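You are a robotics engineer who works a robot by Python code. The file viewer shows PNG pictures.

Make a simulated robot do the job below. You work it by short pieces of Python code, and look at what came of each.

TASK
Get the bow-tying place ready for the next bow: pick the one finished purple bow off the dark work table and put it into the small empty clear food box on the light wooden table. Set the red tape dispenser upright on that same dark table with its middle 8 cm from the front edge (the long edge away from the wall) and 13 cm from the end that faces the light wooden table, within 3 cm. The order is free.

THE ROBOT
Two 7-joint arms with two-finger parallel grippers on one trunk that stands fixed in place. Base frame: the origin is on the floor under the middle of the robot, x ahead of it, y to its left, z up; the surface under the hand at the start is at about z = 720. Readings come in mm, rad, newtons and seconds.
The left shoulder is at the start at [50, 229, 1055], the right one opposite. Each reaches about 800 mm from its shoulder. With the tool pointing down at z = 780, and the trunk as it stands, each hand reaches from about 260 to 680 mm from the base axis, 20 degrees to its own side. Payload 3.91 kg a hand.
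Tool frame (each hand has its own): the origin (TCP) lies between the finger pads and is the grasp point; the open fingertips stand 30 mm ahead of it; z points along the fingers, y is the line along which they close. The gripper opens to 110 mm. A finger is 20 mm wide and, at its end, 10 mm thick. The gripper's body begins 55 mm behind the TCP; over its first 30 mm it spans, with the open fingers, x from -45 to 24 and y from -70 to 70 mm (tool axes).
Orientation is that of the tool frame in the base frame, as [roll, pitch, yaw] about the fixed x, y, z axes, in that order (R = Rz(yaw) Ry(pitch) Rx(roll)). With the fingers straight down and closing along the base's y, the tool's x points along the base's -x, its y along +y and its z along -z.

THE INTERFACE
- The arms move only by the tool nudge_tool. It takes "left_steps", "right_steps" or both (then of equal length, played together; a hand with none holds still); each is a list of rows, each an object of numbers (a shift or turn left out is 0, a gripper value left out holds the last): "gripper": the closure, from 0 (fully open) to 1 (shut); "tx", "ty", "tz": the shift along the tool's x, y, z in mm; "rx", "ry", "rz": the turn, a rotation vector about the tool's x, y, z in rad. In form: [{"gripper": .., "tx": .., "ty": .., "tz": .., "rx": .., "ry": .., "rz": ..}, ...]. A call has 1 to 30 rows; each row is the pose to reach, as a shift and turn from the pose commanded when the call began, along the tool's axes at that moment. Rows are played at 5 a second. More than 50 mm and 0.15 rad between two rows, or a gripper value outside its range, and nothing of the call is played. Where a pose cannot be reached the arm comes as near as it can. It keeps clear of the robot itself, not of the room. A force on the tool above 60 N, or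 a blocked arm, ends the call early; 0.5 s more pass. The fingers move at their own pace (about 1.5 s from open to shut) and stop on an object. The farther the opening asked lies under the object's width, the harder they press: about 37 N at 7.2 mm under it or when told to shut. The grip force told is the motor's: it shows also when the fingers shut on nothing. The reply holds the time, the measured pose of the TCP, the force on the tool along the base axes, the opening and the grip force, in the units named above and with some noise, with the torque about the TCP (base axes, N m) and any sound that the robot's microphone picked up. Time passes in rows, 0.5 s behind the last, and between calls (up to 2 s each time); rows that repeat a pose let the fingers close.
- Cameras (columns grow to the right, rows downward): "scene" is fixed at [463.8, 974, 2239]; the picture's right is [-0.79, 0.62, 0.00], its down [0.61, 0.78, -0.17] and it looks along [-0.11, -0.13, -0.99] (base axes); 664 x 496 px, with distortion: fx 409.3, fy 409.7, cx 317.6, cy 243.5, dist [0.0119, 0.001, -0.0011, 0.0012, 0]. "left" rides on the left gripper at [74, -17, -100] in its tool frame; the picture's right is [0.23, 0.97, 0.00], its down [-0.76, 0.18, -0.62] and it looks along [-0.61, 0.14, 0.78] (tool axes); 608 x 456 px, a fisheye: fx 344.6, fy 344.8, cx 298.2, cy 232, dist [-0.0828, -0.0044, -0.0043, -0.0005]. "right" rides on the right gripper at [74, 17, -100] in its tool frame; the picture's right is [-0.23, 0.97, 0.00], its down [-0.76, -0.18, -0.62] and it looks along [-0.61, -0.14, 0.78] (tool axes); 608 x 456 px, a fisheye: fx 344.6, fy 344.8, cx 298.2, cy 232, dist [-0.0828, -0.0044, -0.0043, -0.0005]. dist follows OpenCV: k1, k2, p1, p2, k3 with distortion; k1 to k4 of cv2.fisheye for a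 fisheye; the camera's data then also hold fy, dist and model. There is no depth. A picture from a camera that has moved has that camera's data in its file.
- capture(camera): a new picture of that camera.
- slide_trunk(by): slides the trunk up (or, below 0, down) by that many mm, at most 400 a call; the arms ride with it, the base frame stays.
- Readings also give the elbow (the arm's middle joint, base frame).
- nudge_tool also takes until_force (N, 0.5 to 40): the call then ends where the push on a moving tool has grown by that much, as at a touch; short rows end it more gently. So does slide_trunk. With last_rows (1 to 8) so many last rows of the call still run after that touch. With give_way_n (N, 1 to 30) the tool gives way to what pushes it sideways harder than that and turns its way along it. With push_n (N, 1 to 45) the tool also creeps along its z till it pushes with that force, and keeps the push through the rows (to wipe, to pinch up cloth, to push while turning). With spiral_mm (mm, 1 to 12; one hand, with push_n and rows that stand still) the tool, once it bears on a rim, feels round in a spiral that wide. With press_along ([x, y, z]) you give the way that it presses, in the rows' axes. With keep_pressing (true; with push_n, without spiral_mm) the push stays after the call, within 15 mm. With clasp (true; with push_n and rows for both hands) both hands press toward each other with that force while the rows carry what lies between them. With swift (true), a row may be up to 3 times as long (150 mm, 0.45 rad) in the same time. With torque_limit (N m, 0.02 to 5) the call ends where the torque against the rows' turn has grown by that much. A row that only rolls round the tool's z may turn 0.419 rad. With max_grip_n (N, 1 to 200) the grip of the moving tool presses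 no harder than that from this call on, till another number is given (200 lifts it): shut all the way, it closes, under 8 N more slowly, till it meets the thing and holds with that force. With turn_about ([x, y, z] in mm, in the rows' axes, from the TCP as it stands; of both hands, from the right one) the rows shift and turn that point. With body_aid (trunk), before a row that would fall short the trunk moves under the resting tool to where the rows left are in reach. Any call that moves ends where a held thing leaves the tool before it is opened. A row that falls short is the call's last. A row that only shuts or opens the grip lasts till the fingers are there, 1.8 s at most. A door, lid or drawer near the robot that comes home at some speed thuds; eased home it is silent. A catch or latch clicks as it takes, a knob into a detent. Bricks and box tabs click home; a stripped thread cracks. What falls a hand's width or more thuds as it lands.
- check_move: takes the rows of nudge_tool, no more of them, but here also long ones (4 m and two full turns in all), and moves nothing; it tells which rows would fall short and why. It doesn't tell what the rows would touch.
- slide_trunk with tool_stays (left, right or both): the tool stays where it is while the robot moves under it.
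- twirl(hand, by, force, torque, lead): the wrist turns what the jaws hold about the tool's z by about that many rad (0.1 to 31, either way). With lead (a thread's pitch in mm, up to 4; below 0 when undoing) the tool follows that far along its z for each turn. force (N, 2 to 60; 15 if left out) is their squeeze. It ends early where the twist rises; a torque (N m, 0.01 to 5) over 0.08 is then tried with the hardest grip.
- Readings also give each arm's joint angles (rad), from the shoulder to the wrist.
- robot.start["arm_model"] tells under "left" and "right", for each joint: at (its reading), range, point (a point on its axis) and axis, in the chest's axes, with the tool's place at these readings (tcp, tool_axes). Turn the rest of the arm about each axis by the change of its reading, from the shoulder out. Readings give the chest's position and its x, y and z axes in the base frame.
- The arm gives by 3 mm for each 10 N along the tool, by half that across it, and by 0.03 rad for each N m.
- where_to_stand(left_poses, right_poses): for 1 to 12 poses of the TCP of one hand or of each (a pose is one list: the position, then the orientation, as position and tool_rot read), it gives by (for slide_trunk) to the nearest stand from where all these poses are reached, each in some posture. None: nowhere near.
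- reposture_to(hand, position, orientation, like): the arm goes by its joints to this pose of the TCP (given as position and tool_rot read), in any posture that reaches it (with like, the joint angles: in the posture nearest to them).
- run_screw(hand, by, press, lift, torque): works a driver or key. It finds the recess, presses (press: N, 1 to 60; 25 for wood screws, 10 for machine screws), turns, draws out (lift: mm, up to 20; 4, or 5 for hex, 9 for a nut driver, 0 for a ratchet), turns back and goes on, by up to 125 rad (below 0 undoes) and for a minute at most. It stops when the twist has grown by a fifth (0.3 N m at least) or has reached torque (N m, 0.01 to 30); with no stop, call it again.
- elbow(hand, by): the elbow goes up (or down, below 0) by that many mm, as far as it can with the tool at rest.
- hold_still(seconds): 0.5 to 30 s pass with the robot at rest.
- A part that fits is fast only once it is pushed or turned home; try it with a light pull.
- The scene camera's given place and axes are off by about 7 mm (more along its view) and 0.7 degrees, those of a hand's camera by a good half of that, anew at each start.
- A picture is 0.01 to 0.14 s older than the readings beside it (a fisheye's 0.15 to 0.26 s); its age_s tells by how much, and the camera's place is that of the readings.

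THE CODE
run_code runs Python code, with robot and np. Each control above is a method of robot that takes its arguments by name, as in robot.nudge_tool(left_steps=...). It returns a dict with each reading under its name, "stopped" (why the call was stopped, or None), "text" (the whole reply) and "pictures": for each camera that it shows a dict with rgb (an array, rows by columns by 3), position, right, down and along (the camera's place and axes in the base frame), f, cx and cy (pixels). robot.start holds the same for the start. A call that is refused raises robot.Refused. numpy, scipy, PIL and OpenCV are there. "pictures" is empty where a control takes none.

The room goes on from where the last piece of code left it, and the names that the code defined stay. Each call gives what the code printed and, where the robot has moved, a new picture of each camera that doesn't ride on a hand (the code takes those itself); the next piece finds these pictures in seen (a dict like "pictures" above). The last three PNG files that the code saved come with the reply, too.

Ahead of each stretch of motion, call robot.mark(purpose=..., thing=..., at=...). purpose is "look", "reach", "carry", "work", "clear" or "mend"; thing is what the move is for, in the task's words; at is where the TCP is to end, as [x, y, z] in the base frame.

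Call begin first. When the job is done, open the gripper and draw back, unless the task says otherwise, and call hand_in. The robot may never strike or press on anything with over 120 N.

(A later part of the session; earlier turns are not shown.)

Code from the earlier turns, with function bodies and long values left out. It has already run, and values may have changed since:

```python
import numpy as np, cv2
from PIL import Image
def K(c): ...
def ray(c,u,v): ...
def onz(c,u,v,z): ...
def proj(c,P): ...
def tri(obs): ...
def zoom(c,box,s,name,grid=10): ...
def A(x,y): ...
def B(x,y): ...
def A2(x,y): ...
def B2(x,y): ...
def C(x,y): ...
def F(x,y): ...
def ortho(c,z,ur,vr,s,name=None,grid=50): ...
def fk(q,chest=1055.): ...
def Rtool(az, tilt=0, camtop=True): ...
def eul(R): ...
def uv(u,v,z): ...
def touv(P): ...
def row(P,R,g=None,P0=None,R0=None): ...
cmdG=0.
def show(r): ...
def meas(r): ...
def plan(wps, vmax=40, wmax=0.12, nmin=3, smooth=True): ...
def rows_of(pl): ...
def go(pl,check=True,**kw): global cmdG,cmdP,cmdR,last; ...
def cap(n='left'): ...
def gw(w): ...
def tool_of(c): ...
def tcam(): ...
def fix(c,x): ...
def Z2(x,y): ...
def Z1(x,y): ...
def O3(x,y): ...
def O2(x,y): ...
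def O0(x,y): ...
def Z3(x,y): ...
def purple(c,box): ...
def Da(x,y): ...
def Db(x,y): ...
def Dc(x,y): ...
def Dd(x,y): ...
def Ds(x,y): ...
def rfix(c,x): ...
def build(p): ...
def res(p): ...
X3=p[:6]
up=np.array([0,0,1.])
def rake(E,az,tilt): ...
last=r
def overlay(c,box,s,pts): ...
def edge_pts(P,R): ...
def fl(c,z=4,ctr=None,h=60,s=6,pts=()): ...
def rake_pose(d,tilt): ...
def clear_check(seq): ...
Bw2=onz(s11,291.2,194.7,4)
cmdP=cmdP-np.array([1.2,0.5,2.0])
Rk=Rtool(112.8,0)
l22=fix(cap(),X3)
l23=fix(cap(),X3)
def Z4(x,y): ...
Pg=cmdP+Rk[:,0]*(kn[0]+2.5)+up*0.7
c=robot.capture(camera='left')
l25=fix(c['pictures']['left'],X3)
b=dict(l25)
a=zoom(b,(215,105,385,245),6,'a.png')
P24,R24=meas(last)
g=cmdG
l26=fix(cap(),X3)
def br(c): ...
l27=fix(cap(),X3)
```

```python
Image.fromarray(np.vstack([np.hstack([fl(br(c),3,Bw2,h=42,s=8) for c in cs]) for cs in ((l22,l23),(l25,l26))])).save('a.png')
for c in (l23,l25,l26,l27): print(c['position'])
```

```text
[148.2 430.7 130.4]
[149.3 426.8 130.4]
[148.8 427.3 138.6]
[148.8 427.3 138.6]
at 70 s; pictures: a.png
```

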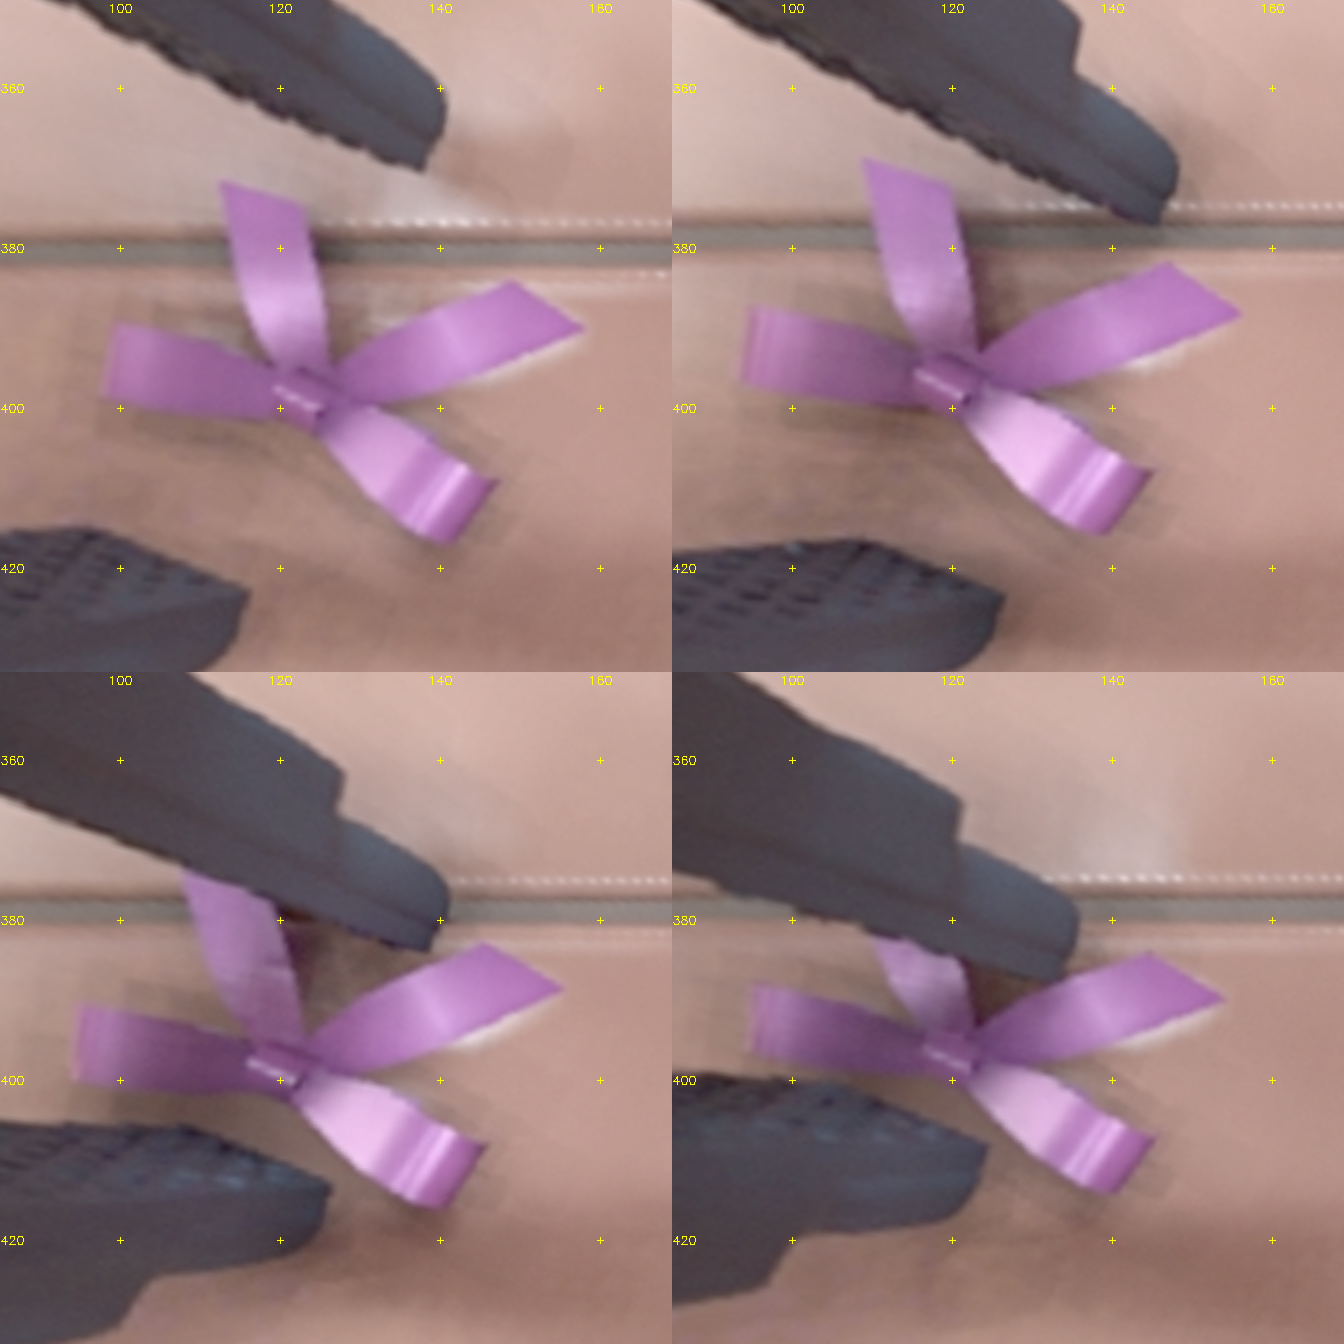

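```python
P26,R26=meas(last)
def Z5(x,y): return (215+x/5-.5,100+y/5-.5)
kn=R26.T@(onz(l26,*Z5(434,397),4)-P26); print('knot',kn)
for n,q,z in (('A in',(499,118),4),('A out',(592,165),4),('B in',(381,623),6),('B out',(470,617),6)): print(n,R26.T@(onz(l26,*Z5(*q),z)-P26))
Pn=cmdP+Rk[:,0]*(kn[0]+1.0)+Rk[:,1]*(kn[1]+2.0)
Pn[2]=32.7; print(cmdP,Pn)
mid=(cmdP+Pn)/2; mid[2]=39.5
r=go([(mid,Rk,gw(26)),(np.r_[Pn[:2],39.],Rk,gw(26)),(np.r_[Pn[:2],38.],Rk,gw(26)),(np.r_[Pn[:2],35.5],Rk,gw(26)),(Pn,Rk,gw(26)),(Pn,Rk,gw(26)),(Pn,Rk,gw(26)),(Pn,Rk,gw(26))],max_grip_n=1)
l28=fix(cap(),X3); zoom(br(l28),(215,100,385,250),6,'a.png');
```

```text
knot [-1.7  3.9 34.7]
A in [25.9  3.1 34.7]
A out [23.6 11.7 34.7]
B in [-26.2   4.3  32.7]
B out [-23.7  12.6  32.7]
[192.  366.5  38.7] [197.8 368.2  32.7]
{'stopped': None, 't': 71.7, 'left_position': [198.0, 369.5, 33.4], 'left_tool_rot': [-3.14, -0.002, 1.967], 'left_wrist_force': [0.1, 0.0, 4.3], 'left_torque': [-0.07, 0.05, 0.02], 'left_grip_width': 26.2, 'left_grip_force': 0.5, 'left_joint angles': [0.337, 0.503, -1.855, 0.562, 1.613, -0.192, -0.963], 'left_elbow': [138.6, 360.6, 518.1], 'chest position': [0.6, 0.5, 784.1]}
  > left joints allow a turn about the tool's z of: [2.094, -4.712]
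err [0.2 1.3 0.7] [ 1.2  2.2 -1.7]
at 72 s; pictures: scene, a.png
```

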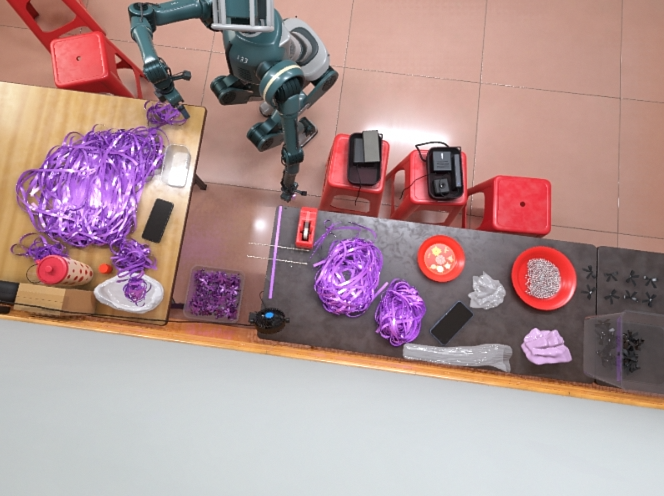

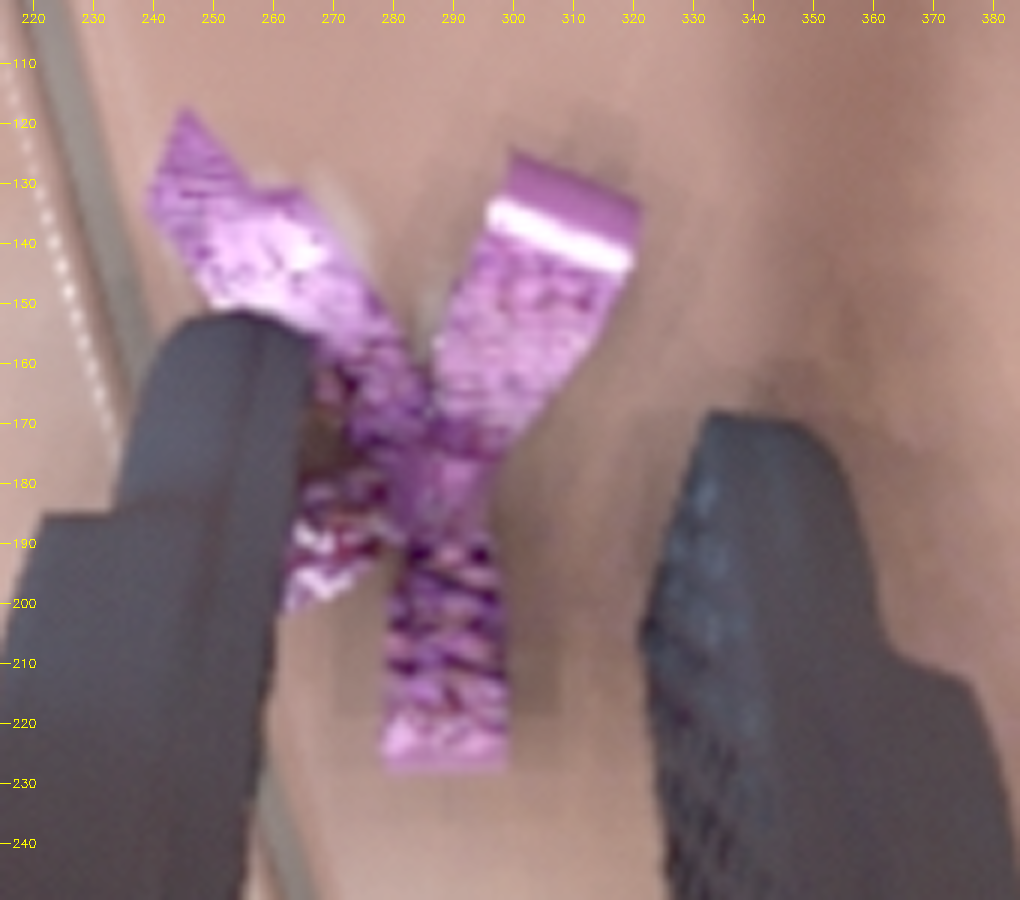

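```python
Pc=np.array([191.5,367.0,0])
r=go([(np.r_[Pn[:2],38.],Rk,gw(26)),(np.r_[Pn[:2],43.],Rk,gw(30)),(Pc+up*44,Rk,gw(44)),(Pc+up*44,Rk,gw(44))],max_grip_n=200)
l29=fix(cap(),X3); P29,R29=meas(last)
Image.fromarray(np.hstack([zoom(br(l29),(215,90,385,240),5,'a.png')[:672],fl(br(l29),3,Bw2,h=42,s=8)])).save('a.png')
```

```text
{'stopped': None, 't': 72.9, 'left_position': [192.3, 367.4, 43.3], 'left_tool_rot': [-3.141, -0.001, 1.966], 'left_wrist_force': [0.6, 1.0, 0.7], 'left_torque': [0.03, 0.01, -0.03], 'left_grip_width': 44.4, 'left_grip_force': 0.1, 'left_joint angles': [0.408, 0.564, -2.023, 0.723, 1.223, -0.154, -0.442], 'left_elbow': [149.8, 379.1, 529.4], 'chest position': [0.6, 0.6, 783.8]}
  > left joints allow a turn about the tool's z of: [5.061, -4.189]
err [ 0.8  0.4 -0.7] [ 0.7  0.9 -2.7]
at 73 s; pictures: scene, a.png
```

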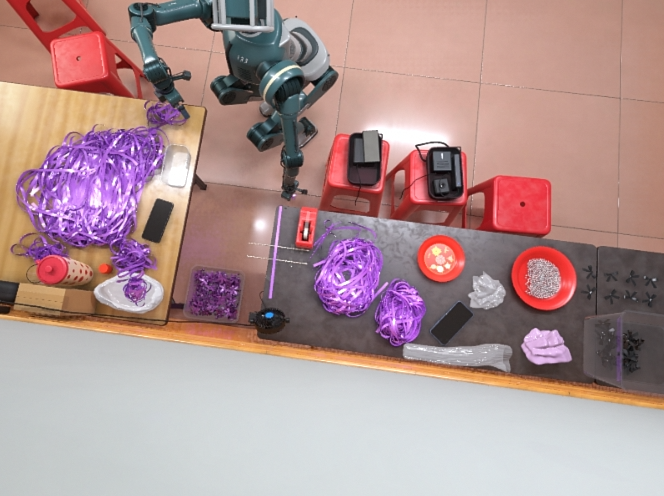

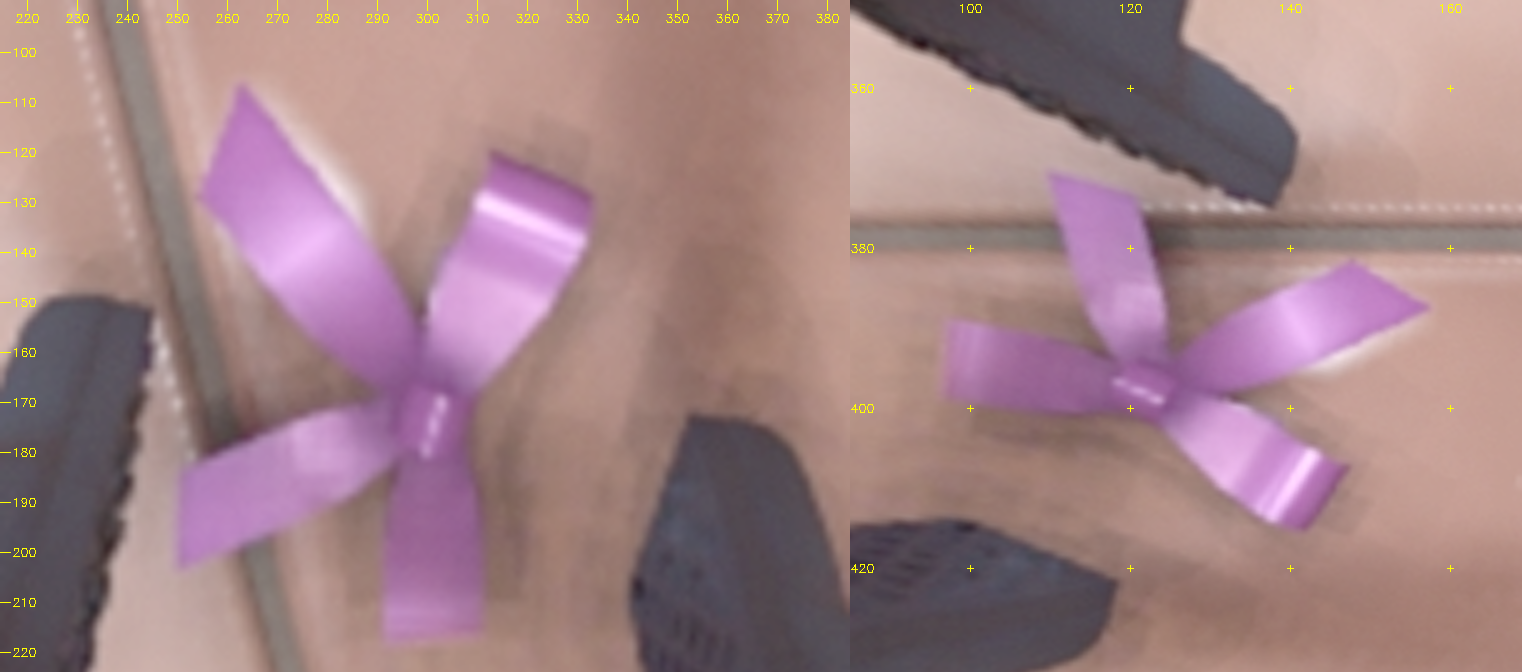

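```python
Pg=np.array([191.6,365.2,30.3])
r=go([(Pg+up*h,Rk,gw(44)) for h in (9,4,1.2,0)]+[(Pg,Rk,gw(8))],max_grip_n=10)
l30=fix(cap(),X3)
r=robot.hold_still(seconds=0.6); show(r); last=r
l31=fix(cap(),X3)
Image.fromarray(np.hstack([zoom(br(l30),(215,100,385,250),5,'a.png'),zoom(br(l31),(215,100,385,250),5,'a.png')])).save('a.png')
```

```text
{'stopped': None, 't': 75.7, 'left_position': [191.3, 366.6, 30.2], 'left_tool_rot': [-3.14, 0.0, 1.967], 'left_wrist_force': [0.2, -0.2, 0.5], 'left_torque': [0.03, 0.01, 0.03], 'left_grip_width': 25.3, 'left_grip_force': 8.7, 'left_joint angles': [0.347, 0.494, -1.93, 0.567, 1.62, -0.162, -0.904], 'left_elbow': [139.1, 358.6, 515.3], 'chest position': [0.6, 0.6, 783.8]}
  > left joints allow a turn about the tool's z of: [2.094, -4.712]
err [-0.3  1.4 -0.1] [-0.6  1.5 -1.7]
{'stopped': None, 't': 76.3, 'left_position': [192.3, 365.0, 32.2], 'left_tool_rot': [-3.132, -0.004, 1.967], 'left_wrist_force': [-1.1, -1.3, 9.3], 'left_torque': [-0.08, 0.17, 0.0], 'left_grip_width': 22.8, 'left_grip_force': 5.9, 'left_joint angles': [0.353, 0.499, -1.934, 0.578, 1.618, -0.173, -0.901], 'left_elbow': [140.5, 360.8, 516.5], 'chest position': [0.5, 0.4, 783.9]}
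at 77 s; pictures: scene, a.png
```

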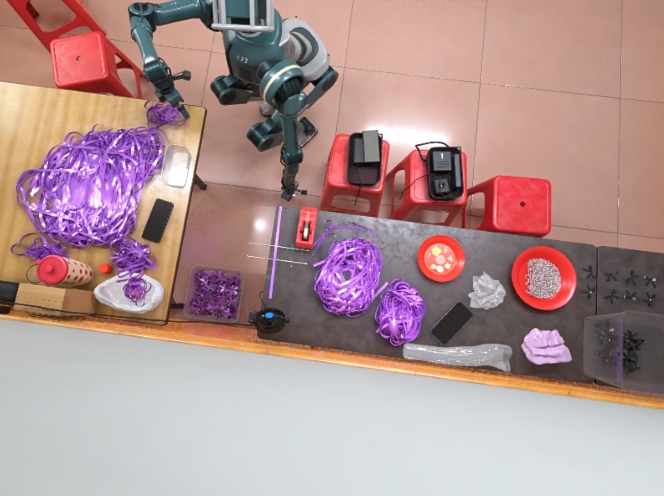

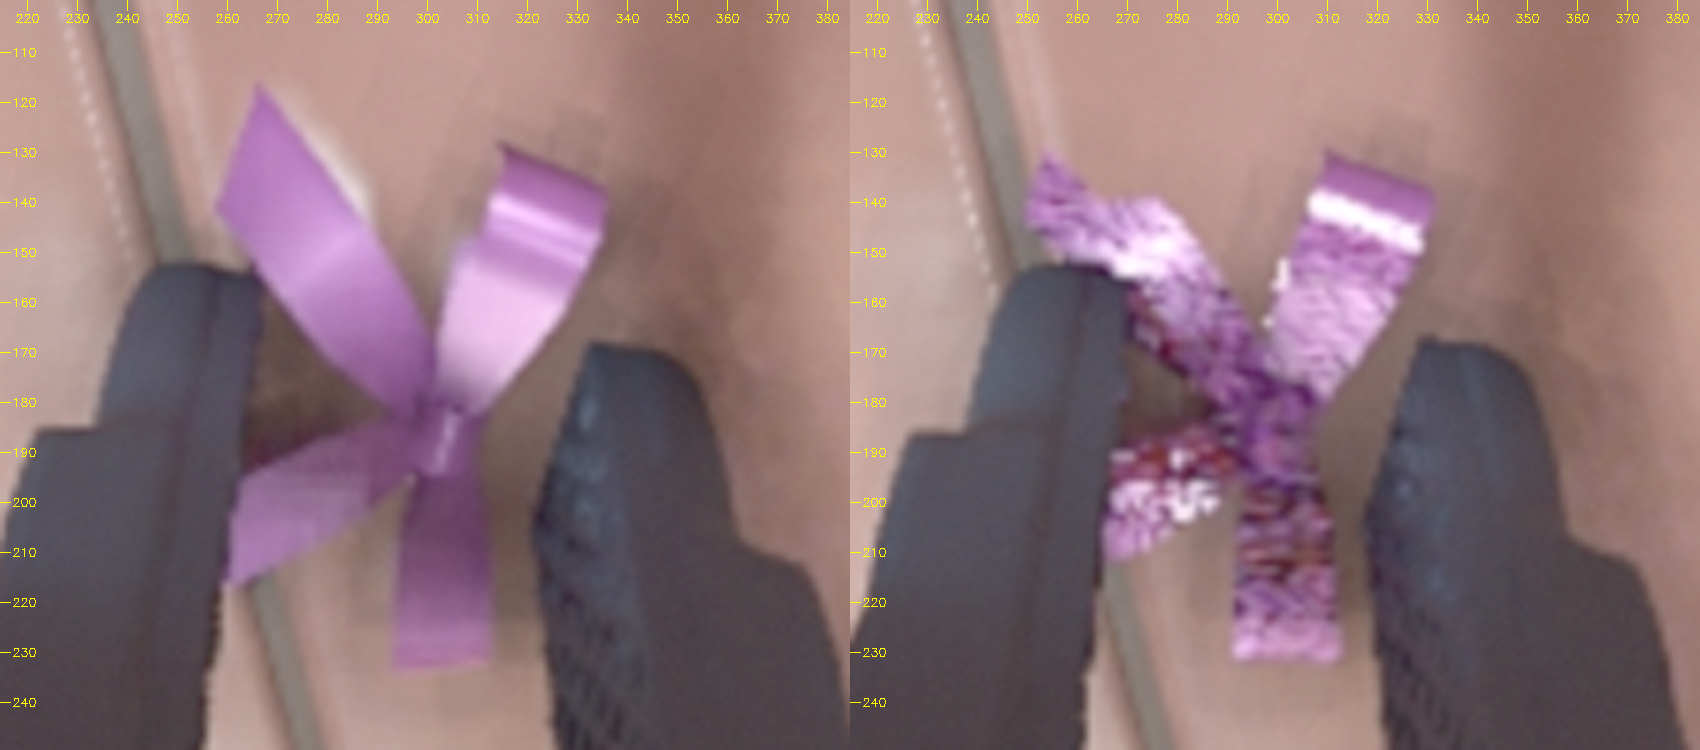

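```python
Pg2=Pg+Rk[:,1]*2.5; Pg2[2]=35.0
r=go([(Pg+up*3,Rk,gw(24)),(Pg+up*4.7,Rk,gw(24)),(Pg2,Rk,gw(18)),(Pg2,Rk,gw(4)),(Pg2,Rk,gw(4)),(Pg2,Rk,gw(4)),(Pg2,Rk,gw(4)),(Pg2,Rk,gw(4))],max_grip_n=2)
l32=fix(cap(),X3)
zoom(br(l32),(215,100,385,250),6,'a.png');
```

```text
{'stopped': None, 't': 82.3, 'left_position': [193.7, 367.1, 33.7], 'left_tool_rot': [-3.14, 0.0, 1.969], 'left_wrist_force': [0.5, 0.1, 0.1], 'left_torque': [0.01, 0.01, -0.02], 'left_grip_width': 6.7, 'left_grip_force': 4.7, 'left_joint angles': [0.375, 0.515, -1.979, 0.613, 1.555, -0.157, -0.799], 'left_elbow': [144.2, 366.5, 524.8], 'chest position': [0.6, 0.6, 783.8]}
  > left joints allow a turn about the tool's z of: [2.269, -4.712]
err [-0.2  0.9 -1.3] [-0.6  1.5  0.3]
at 82 s; pictures: scene, a.png
```

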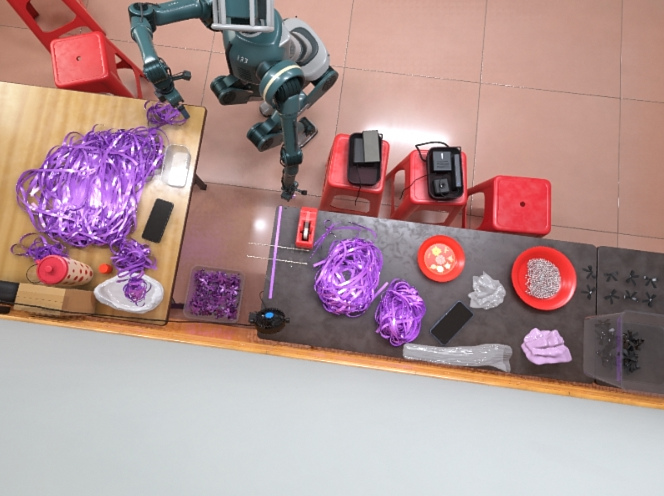

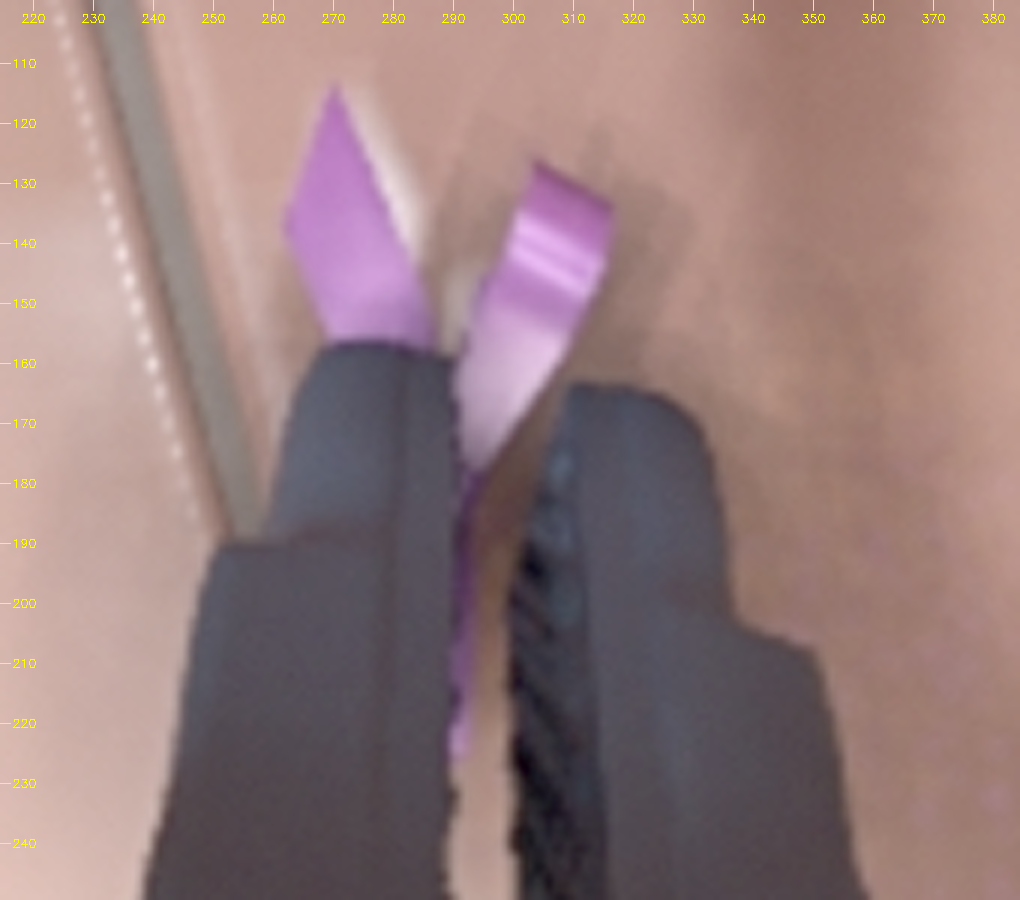

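```python
g=cmdG
r=go([(Pg2+up*h,Rk,g) for h in (2,5,9,12,12,12,12,12,12)])
l33=fix(cap(),X3)
Image.fromarray(np.hstack([zoom(br(l32),(235,100,365,250),5,'a.png'),zoom(br(l33),(235,100,365,250),5,'a.png')])).save('a.png')
```

```text
{'stopped': None, 't': 84.2, 'left_position': [192.1, 366.3, 45.9], 'left_tool_rot': [-3.14, -0.002, 1.969], 'left_wrist_force': [-0.6, 0.2, -0.6], 'left_torque': [0.01, -0.03, -0.01], 'left_grip_width': 7.2, 'left_grip_force': 4.3, 'left_joint angles': [0.414, 0.579, -2.002, 0.752, 1.166, -0.173, -0.401], 'left_elbow': [150.0, 383.0, 533.6], 'chest position': [0.6, 0.6, 783.8]}
  > left joints allow a turn about the tool's z of: [4.712, -4.189]
err [-1.8  0.1 -1.1] [1.2 2.2 0.3]
at 84 s; pictures: scene, a.png
```

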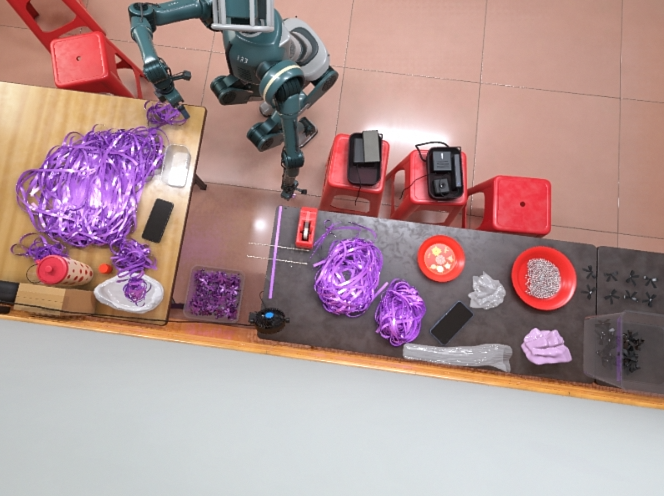

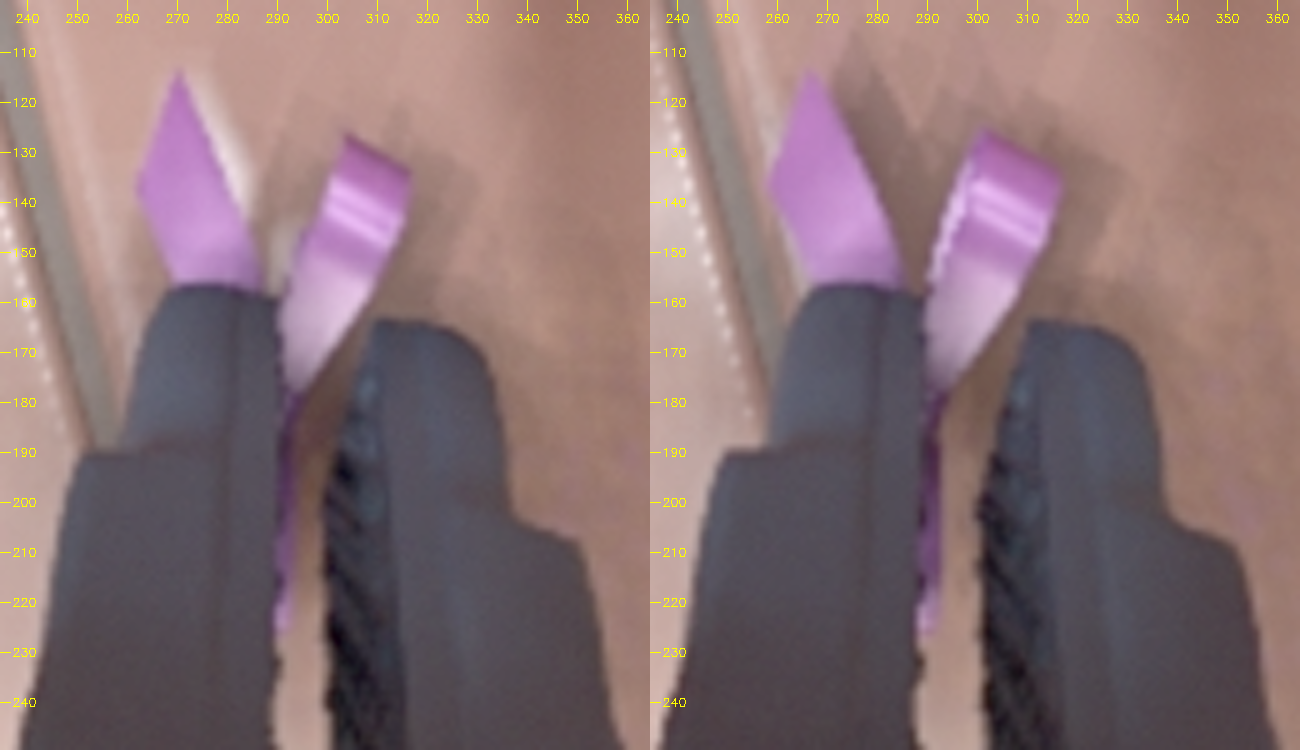

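```python
r=robot.hold_still(seconds=3); show(r); last=r
l34=fix(cap(),X3)
Image.fromarray(np.hstack([zoom(br(c),(245,100,335,250),5,'a.png') for c in (l32,l33,l34)])).save('a.png')
```

```text
{'stopped': None, 't': 87.2, 'left_position': [192.1, 366.2, 45.9], 'left_tool_rot': [-3.14, -0.002, 1.969], 'left_wrist_force': [-0.7, 0.1, 0.0], 'left_torque': [-0.01, 0.01, 0.03], 'left_grip_width': 7.2, 'left_grip_force': 3.9, 'left_joint angles': [0.414, 0.579, -2.002, 0.752, 1.166, -0.173, -0.401], 'left_elbow': [151.9, 383.6, 535.6], 'chest position': [0.6, 0.6, 783.8]}
at 87 s; pictures: scene, a.png
```

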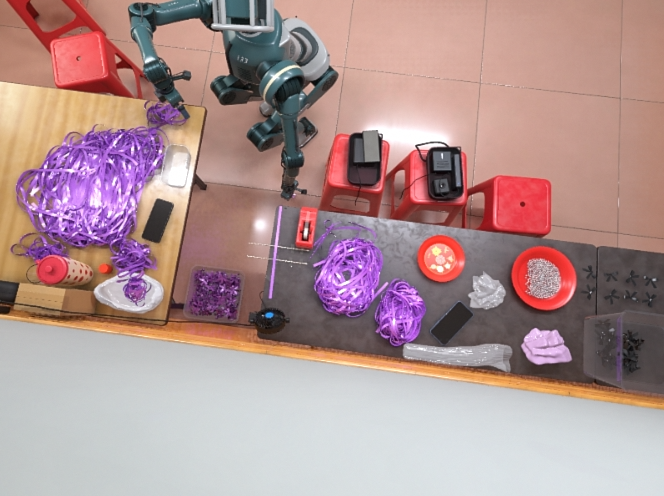

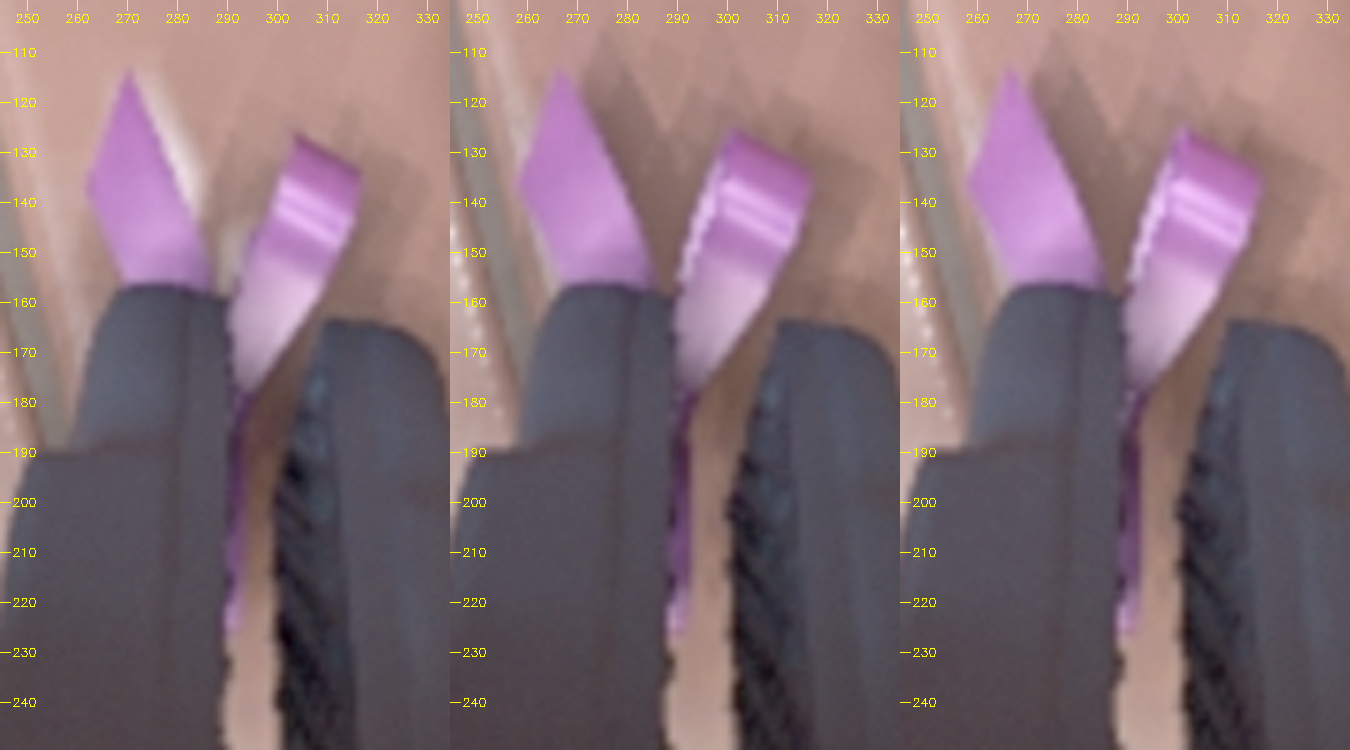

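```python
Pbox=uv(-250,550,0)
robot.mark(purpose='carry',thing='finished purple bow',at=[float(Pbox[0]),float(Pbox[1]),760])
z0=last['left_position'][2]
r=robot.slide_trunk(by=250); show(r); last=r
cmdP=cmdP+[0,0,r['left_position'][2]-z0]
l35=fix(cap(),X3)
Image.fromarray(np.hstack([zoom(br(c),(245,100,335,250),5,'a.png') for c in (l34,l35)])).save('a.png')
pa,pb=purple(l34,(250,105,330,165)),purple(l35,(250,105,330,165)); print(pa,pb)
if not r['stopped'] and abs(r['left_grip_width']-7.2)<0.8 and r['left_grip_force']>1.5:
    g=cmdG
    pl=plan([(np.array([290,385,540.]),Rtool(98,0),g),(np.array([410,375,785.]),Rtool(75,0),g),(np.array([495,285,845.]),Rtool(57,0),g),(Pbox+up*830,Rtool(46,0),g)],vmax=34)
    print(len(pl)); r=go(pl)
    l36=fix(cap(),X3)
    Image.fromarray(l36['rgb']).resize((1216,912),Image.LANCZOS).save('b.png')
    Image.fromarray(np.hstack([ortho(l36,z,(-340,-150),(430,670),3.5) for z in (779,722)])).save('c.png')
```

```text
{'stopped': None, 't': 90.6, 'left_position': [193.1, 366.9, 296.3], 'left_tool_rot': [-3.14, -0.002, 1.969], 'left_wrist_force': [0.0, -0.7, 0.0], 'left_torque': [0.03, -0.01, -0.01], 'left_grip_width': 7.2, 'left_grip_force': 4.8, 'left_joint angles': [0.426, 0.569, -2.046, 0.744, 1.183, -0.157, -0.38], 'left_elbow': [152.9, 382.6, 788.2], 'chest position': [0.2, -0.1, 1034.2]}
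(np.int64(1135), np.float64(285.9779735682819), np.float64(140.93215859030838)) (np.int64(1170), np.float64(286.44615384615383), np.float64(141.7931623931624))
25
{'stopped': None, 't': 96.3, 'left_position': [567.4, 211.0, 829.7], 'left_tool_rot': [3.141, 0.0, 0.803], 'left_wrist_force': [-1.0, 0.2, -1.3], 'left_torque': [0.0, -0.02, -0.01], 'left_grip_width': 7.2, 'left_grip_force': 4.0, 'left_joint angles': [1.55, 0.579, -1.602, 1.253, 1.569, -1.522, -1.665], 'left_elbow': [321.5, 380.8, 1036.6], 'chest position': [-0.1, 0.1, 1040.8]}
  > left joints allow a turn about the tool's z of: [1.222, -4.538]
err [ 1.7 -1.1 -0.3] [-0.4 -0.4  0.1]
at 96 s; pictures: scene, a.png, b.png, c.png
```

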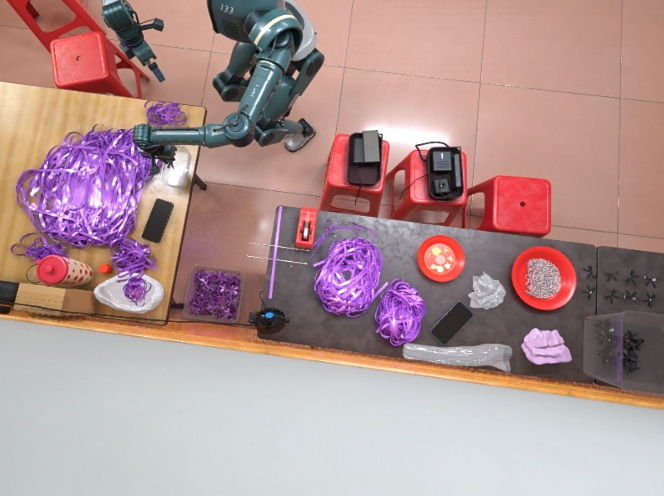

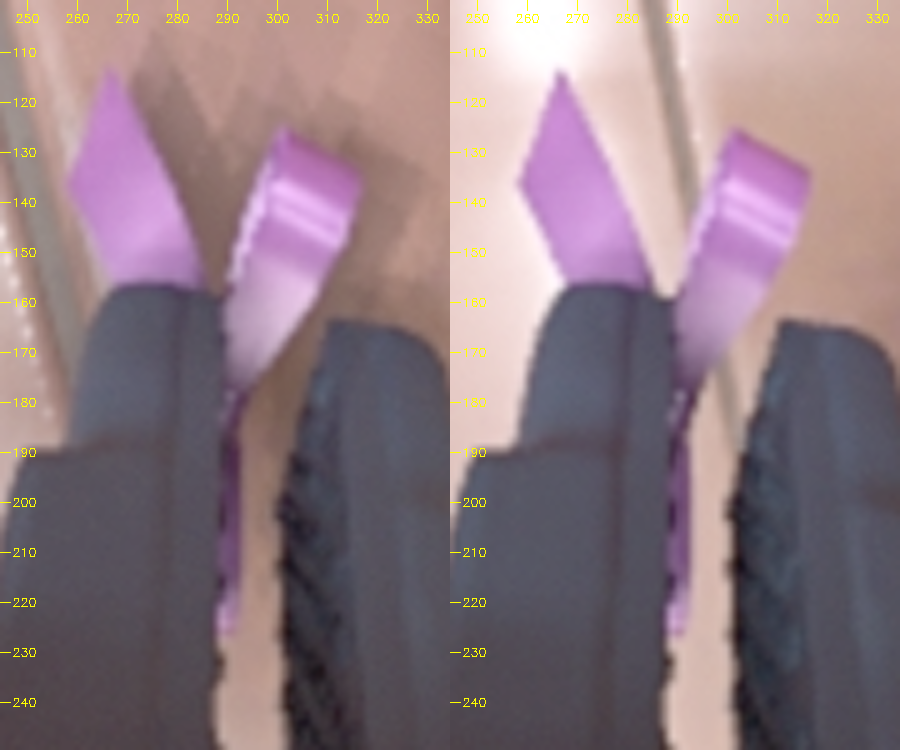

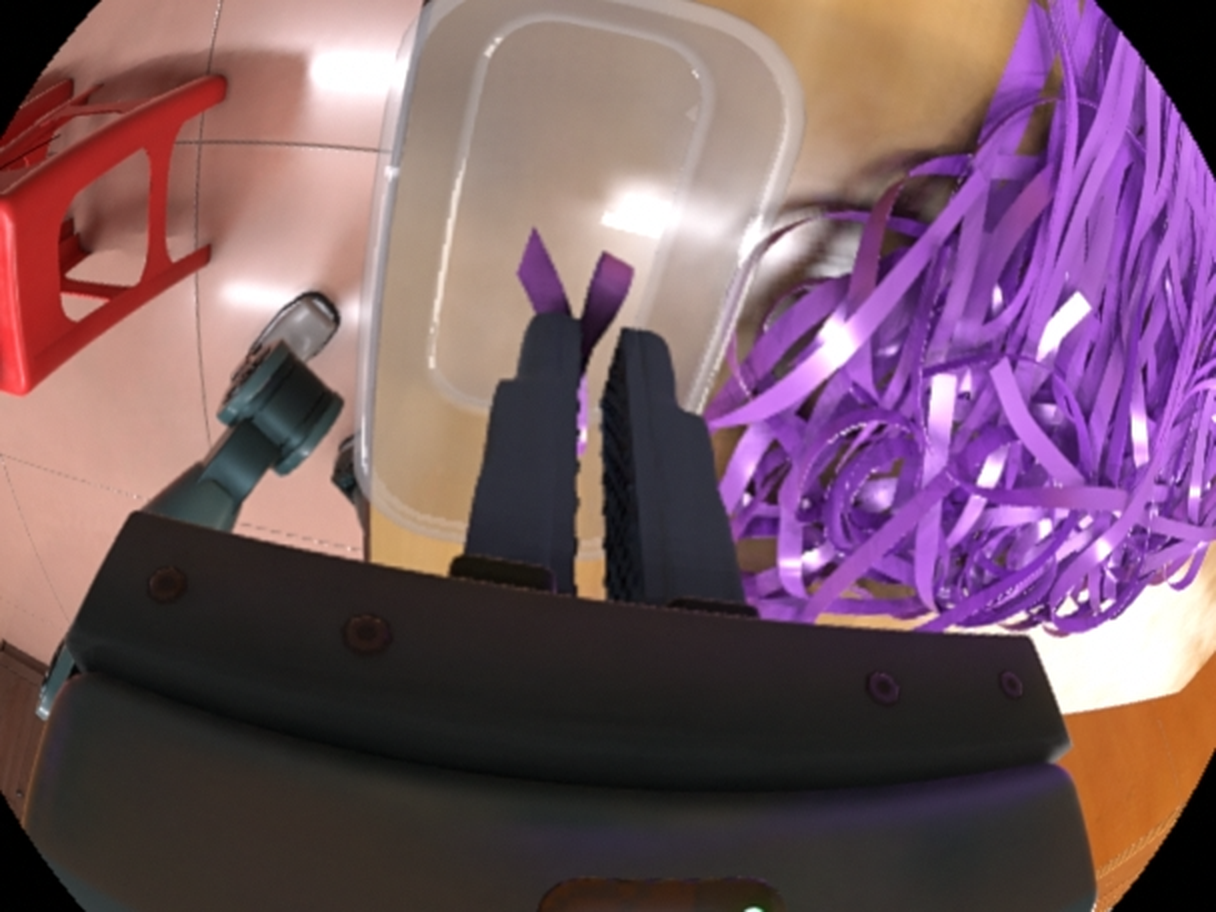

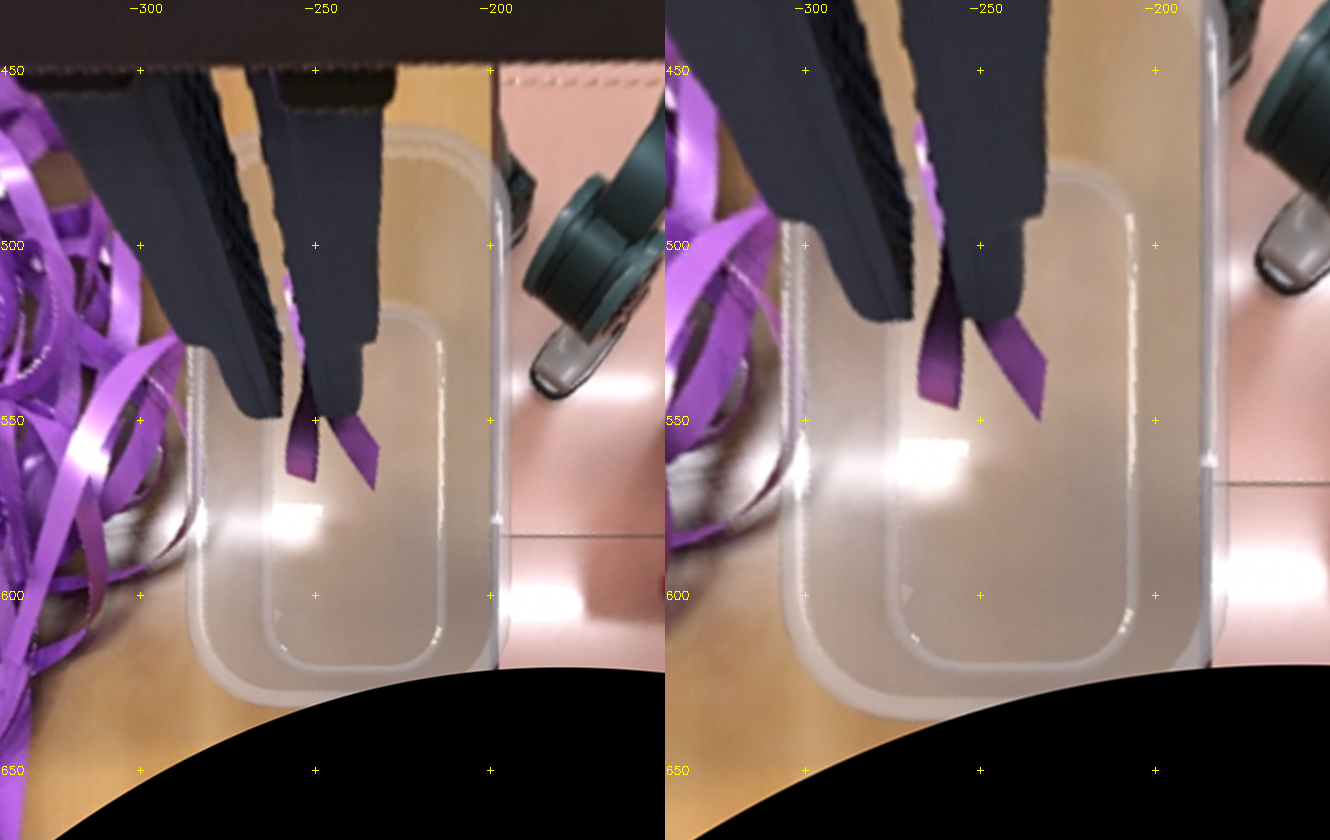

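```python
Pr=uv(-242.5,549,759); Rr=Rtool(46,0); g=cmdG
pl=plan([(uv(-242.5,549,800),Rr,g),(Pr,Rr,g)],vmax=16)
r=go(pl)
l37=fix(cap(),X3); Image.fromarray(l37['rgb']).resize((1216,912),Image.LANCZOS).save('a.png')
if not r['stopped'] and abs(r['left_wrist_force'][2])<3:
    robot.mark(purpose='clear',thing='finished purple bow',at=[float(Pr[0]),float(Pr[1]),850])
    r=go([(Pr,Rr,gw(19))],max_grip_n=200)
    r=go(plan([(Pr+up*85,Rr,gw(19))],vmax=25))
    l38=fix(cap(),X3); Image.fromarray(l38['rgb']).resize((1216,912),Image.LANCZOS).save('b.png')
```

```text
{'stopped': None, 't': 98.0, 'left_position': [559.9, 215.0, 759.3], 'left_tool_rot': [3.139, 0.0, 0.803], 'left_wrist_force': [0.0, 0.5, 1.3], 'left_torque': [-0.02, 0.01, 0.0], 'left_grip_width': 7.3, 'left_grip_force': 5.1, 'left_joint angles': [1.424, 0.59, -1.621, 1.251, 1.496, -1.403, -1.667], 'left_elbow': [315.9, 382.3, 1002.7], 'chest position': [0.1, 0.2, 1040.7]}
  > left joints allow a turn about the tool's z of: [1.222, -4.712]
err [ 0.2 -1.7  0.3] [-1.8 -1.9  0.1]
{'stopped': None, 't': 98.6, 'left_position': [560.1, 216.0, 757.5], 'left_tool_rot': [-3.133, 0.002, 0.802], 'left_wrist_force': [0.4, 0.3, -0.2], 'left_torque': [0.02, -0.03, -0.01], 'left_grip_width': 19.4, 'left_grip_force': 0.1, 'left_joint angles': [1.422, 0.583, -1.623, 1.241, 1.497, -1.41, -1.67], 'left_elbow': [319.5, 381.5, 999.3], 'chest position': [0.1, 0.2, 1040.7]}
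  > left joints allow a turn about the tool's z of: [1.222, -4.712]
err [ 0.4 -0.7 -1.5] [ 4.5  7.6 -0.9]
{'stopped': None, 't': 100.2, 'left_position': [560.2, 216.9, 842.6], 'left_tool_rot': [-3.135, 0.002, 0.803], 'left_wrist_force': [-0.3, -0.3, -0.6], 'left_torque': [-0.03, 0.0, 0.0], 'left_grip_width': 19.4, 'left_grip_force': 0.0, 'left_joint angles': [1.567, 0.609, -1.585, 1.292, 1.574, -1.56, -1.655], 'left_elbow': [315.3, 389.6, 1033.2], 'chest position': [1.2, 0.6, 1038.8]}
  > left joints allow a turn about the tool's z of: [1.222, -4.538]
err [ 0.5  0.2 -1.4] [3.1 6.1 0.1]
at 100 s; pictures: scene, a.png, b.png
```

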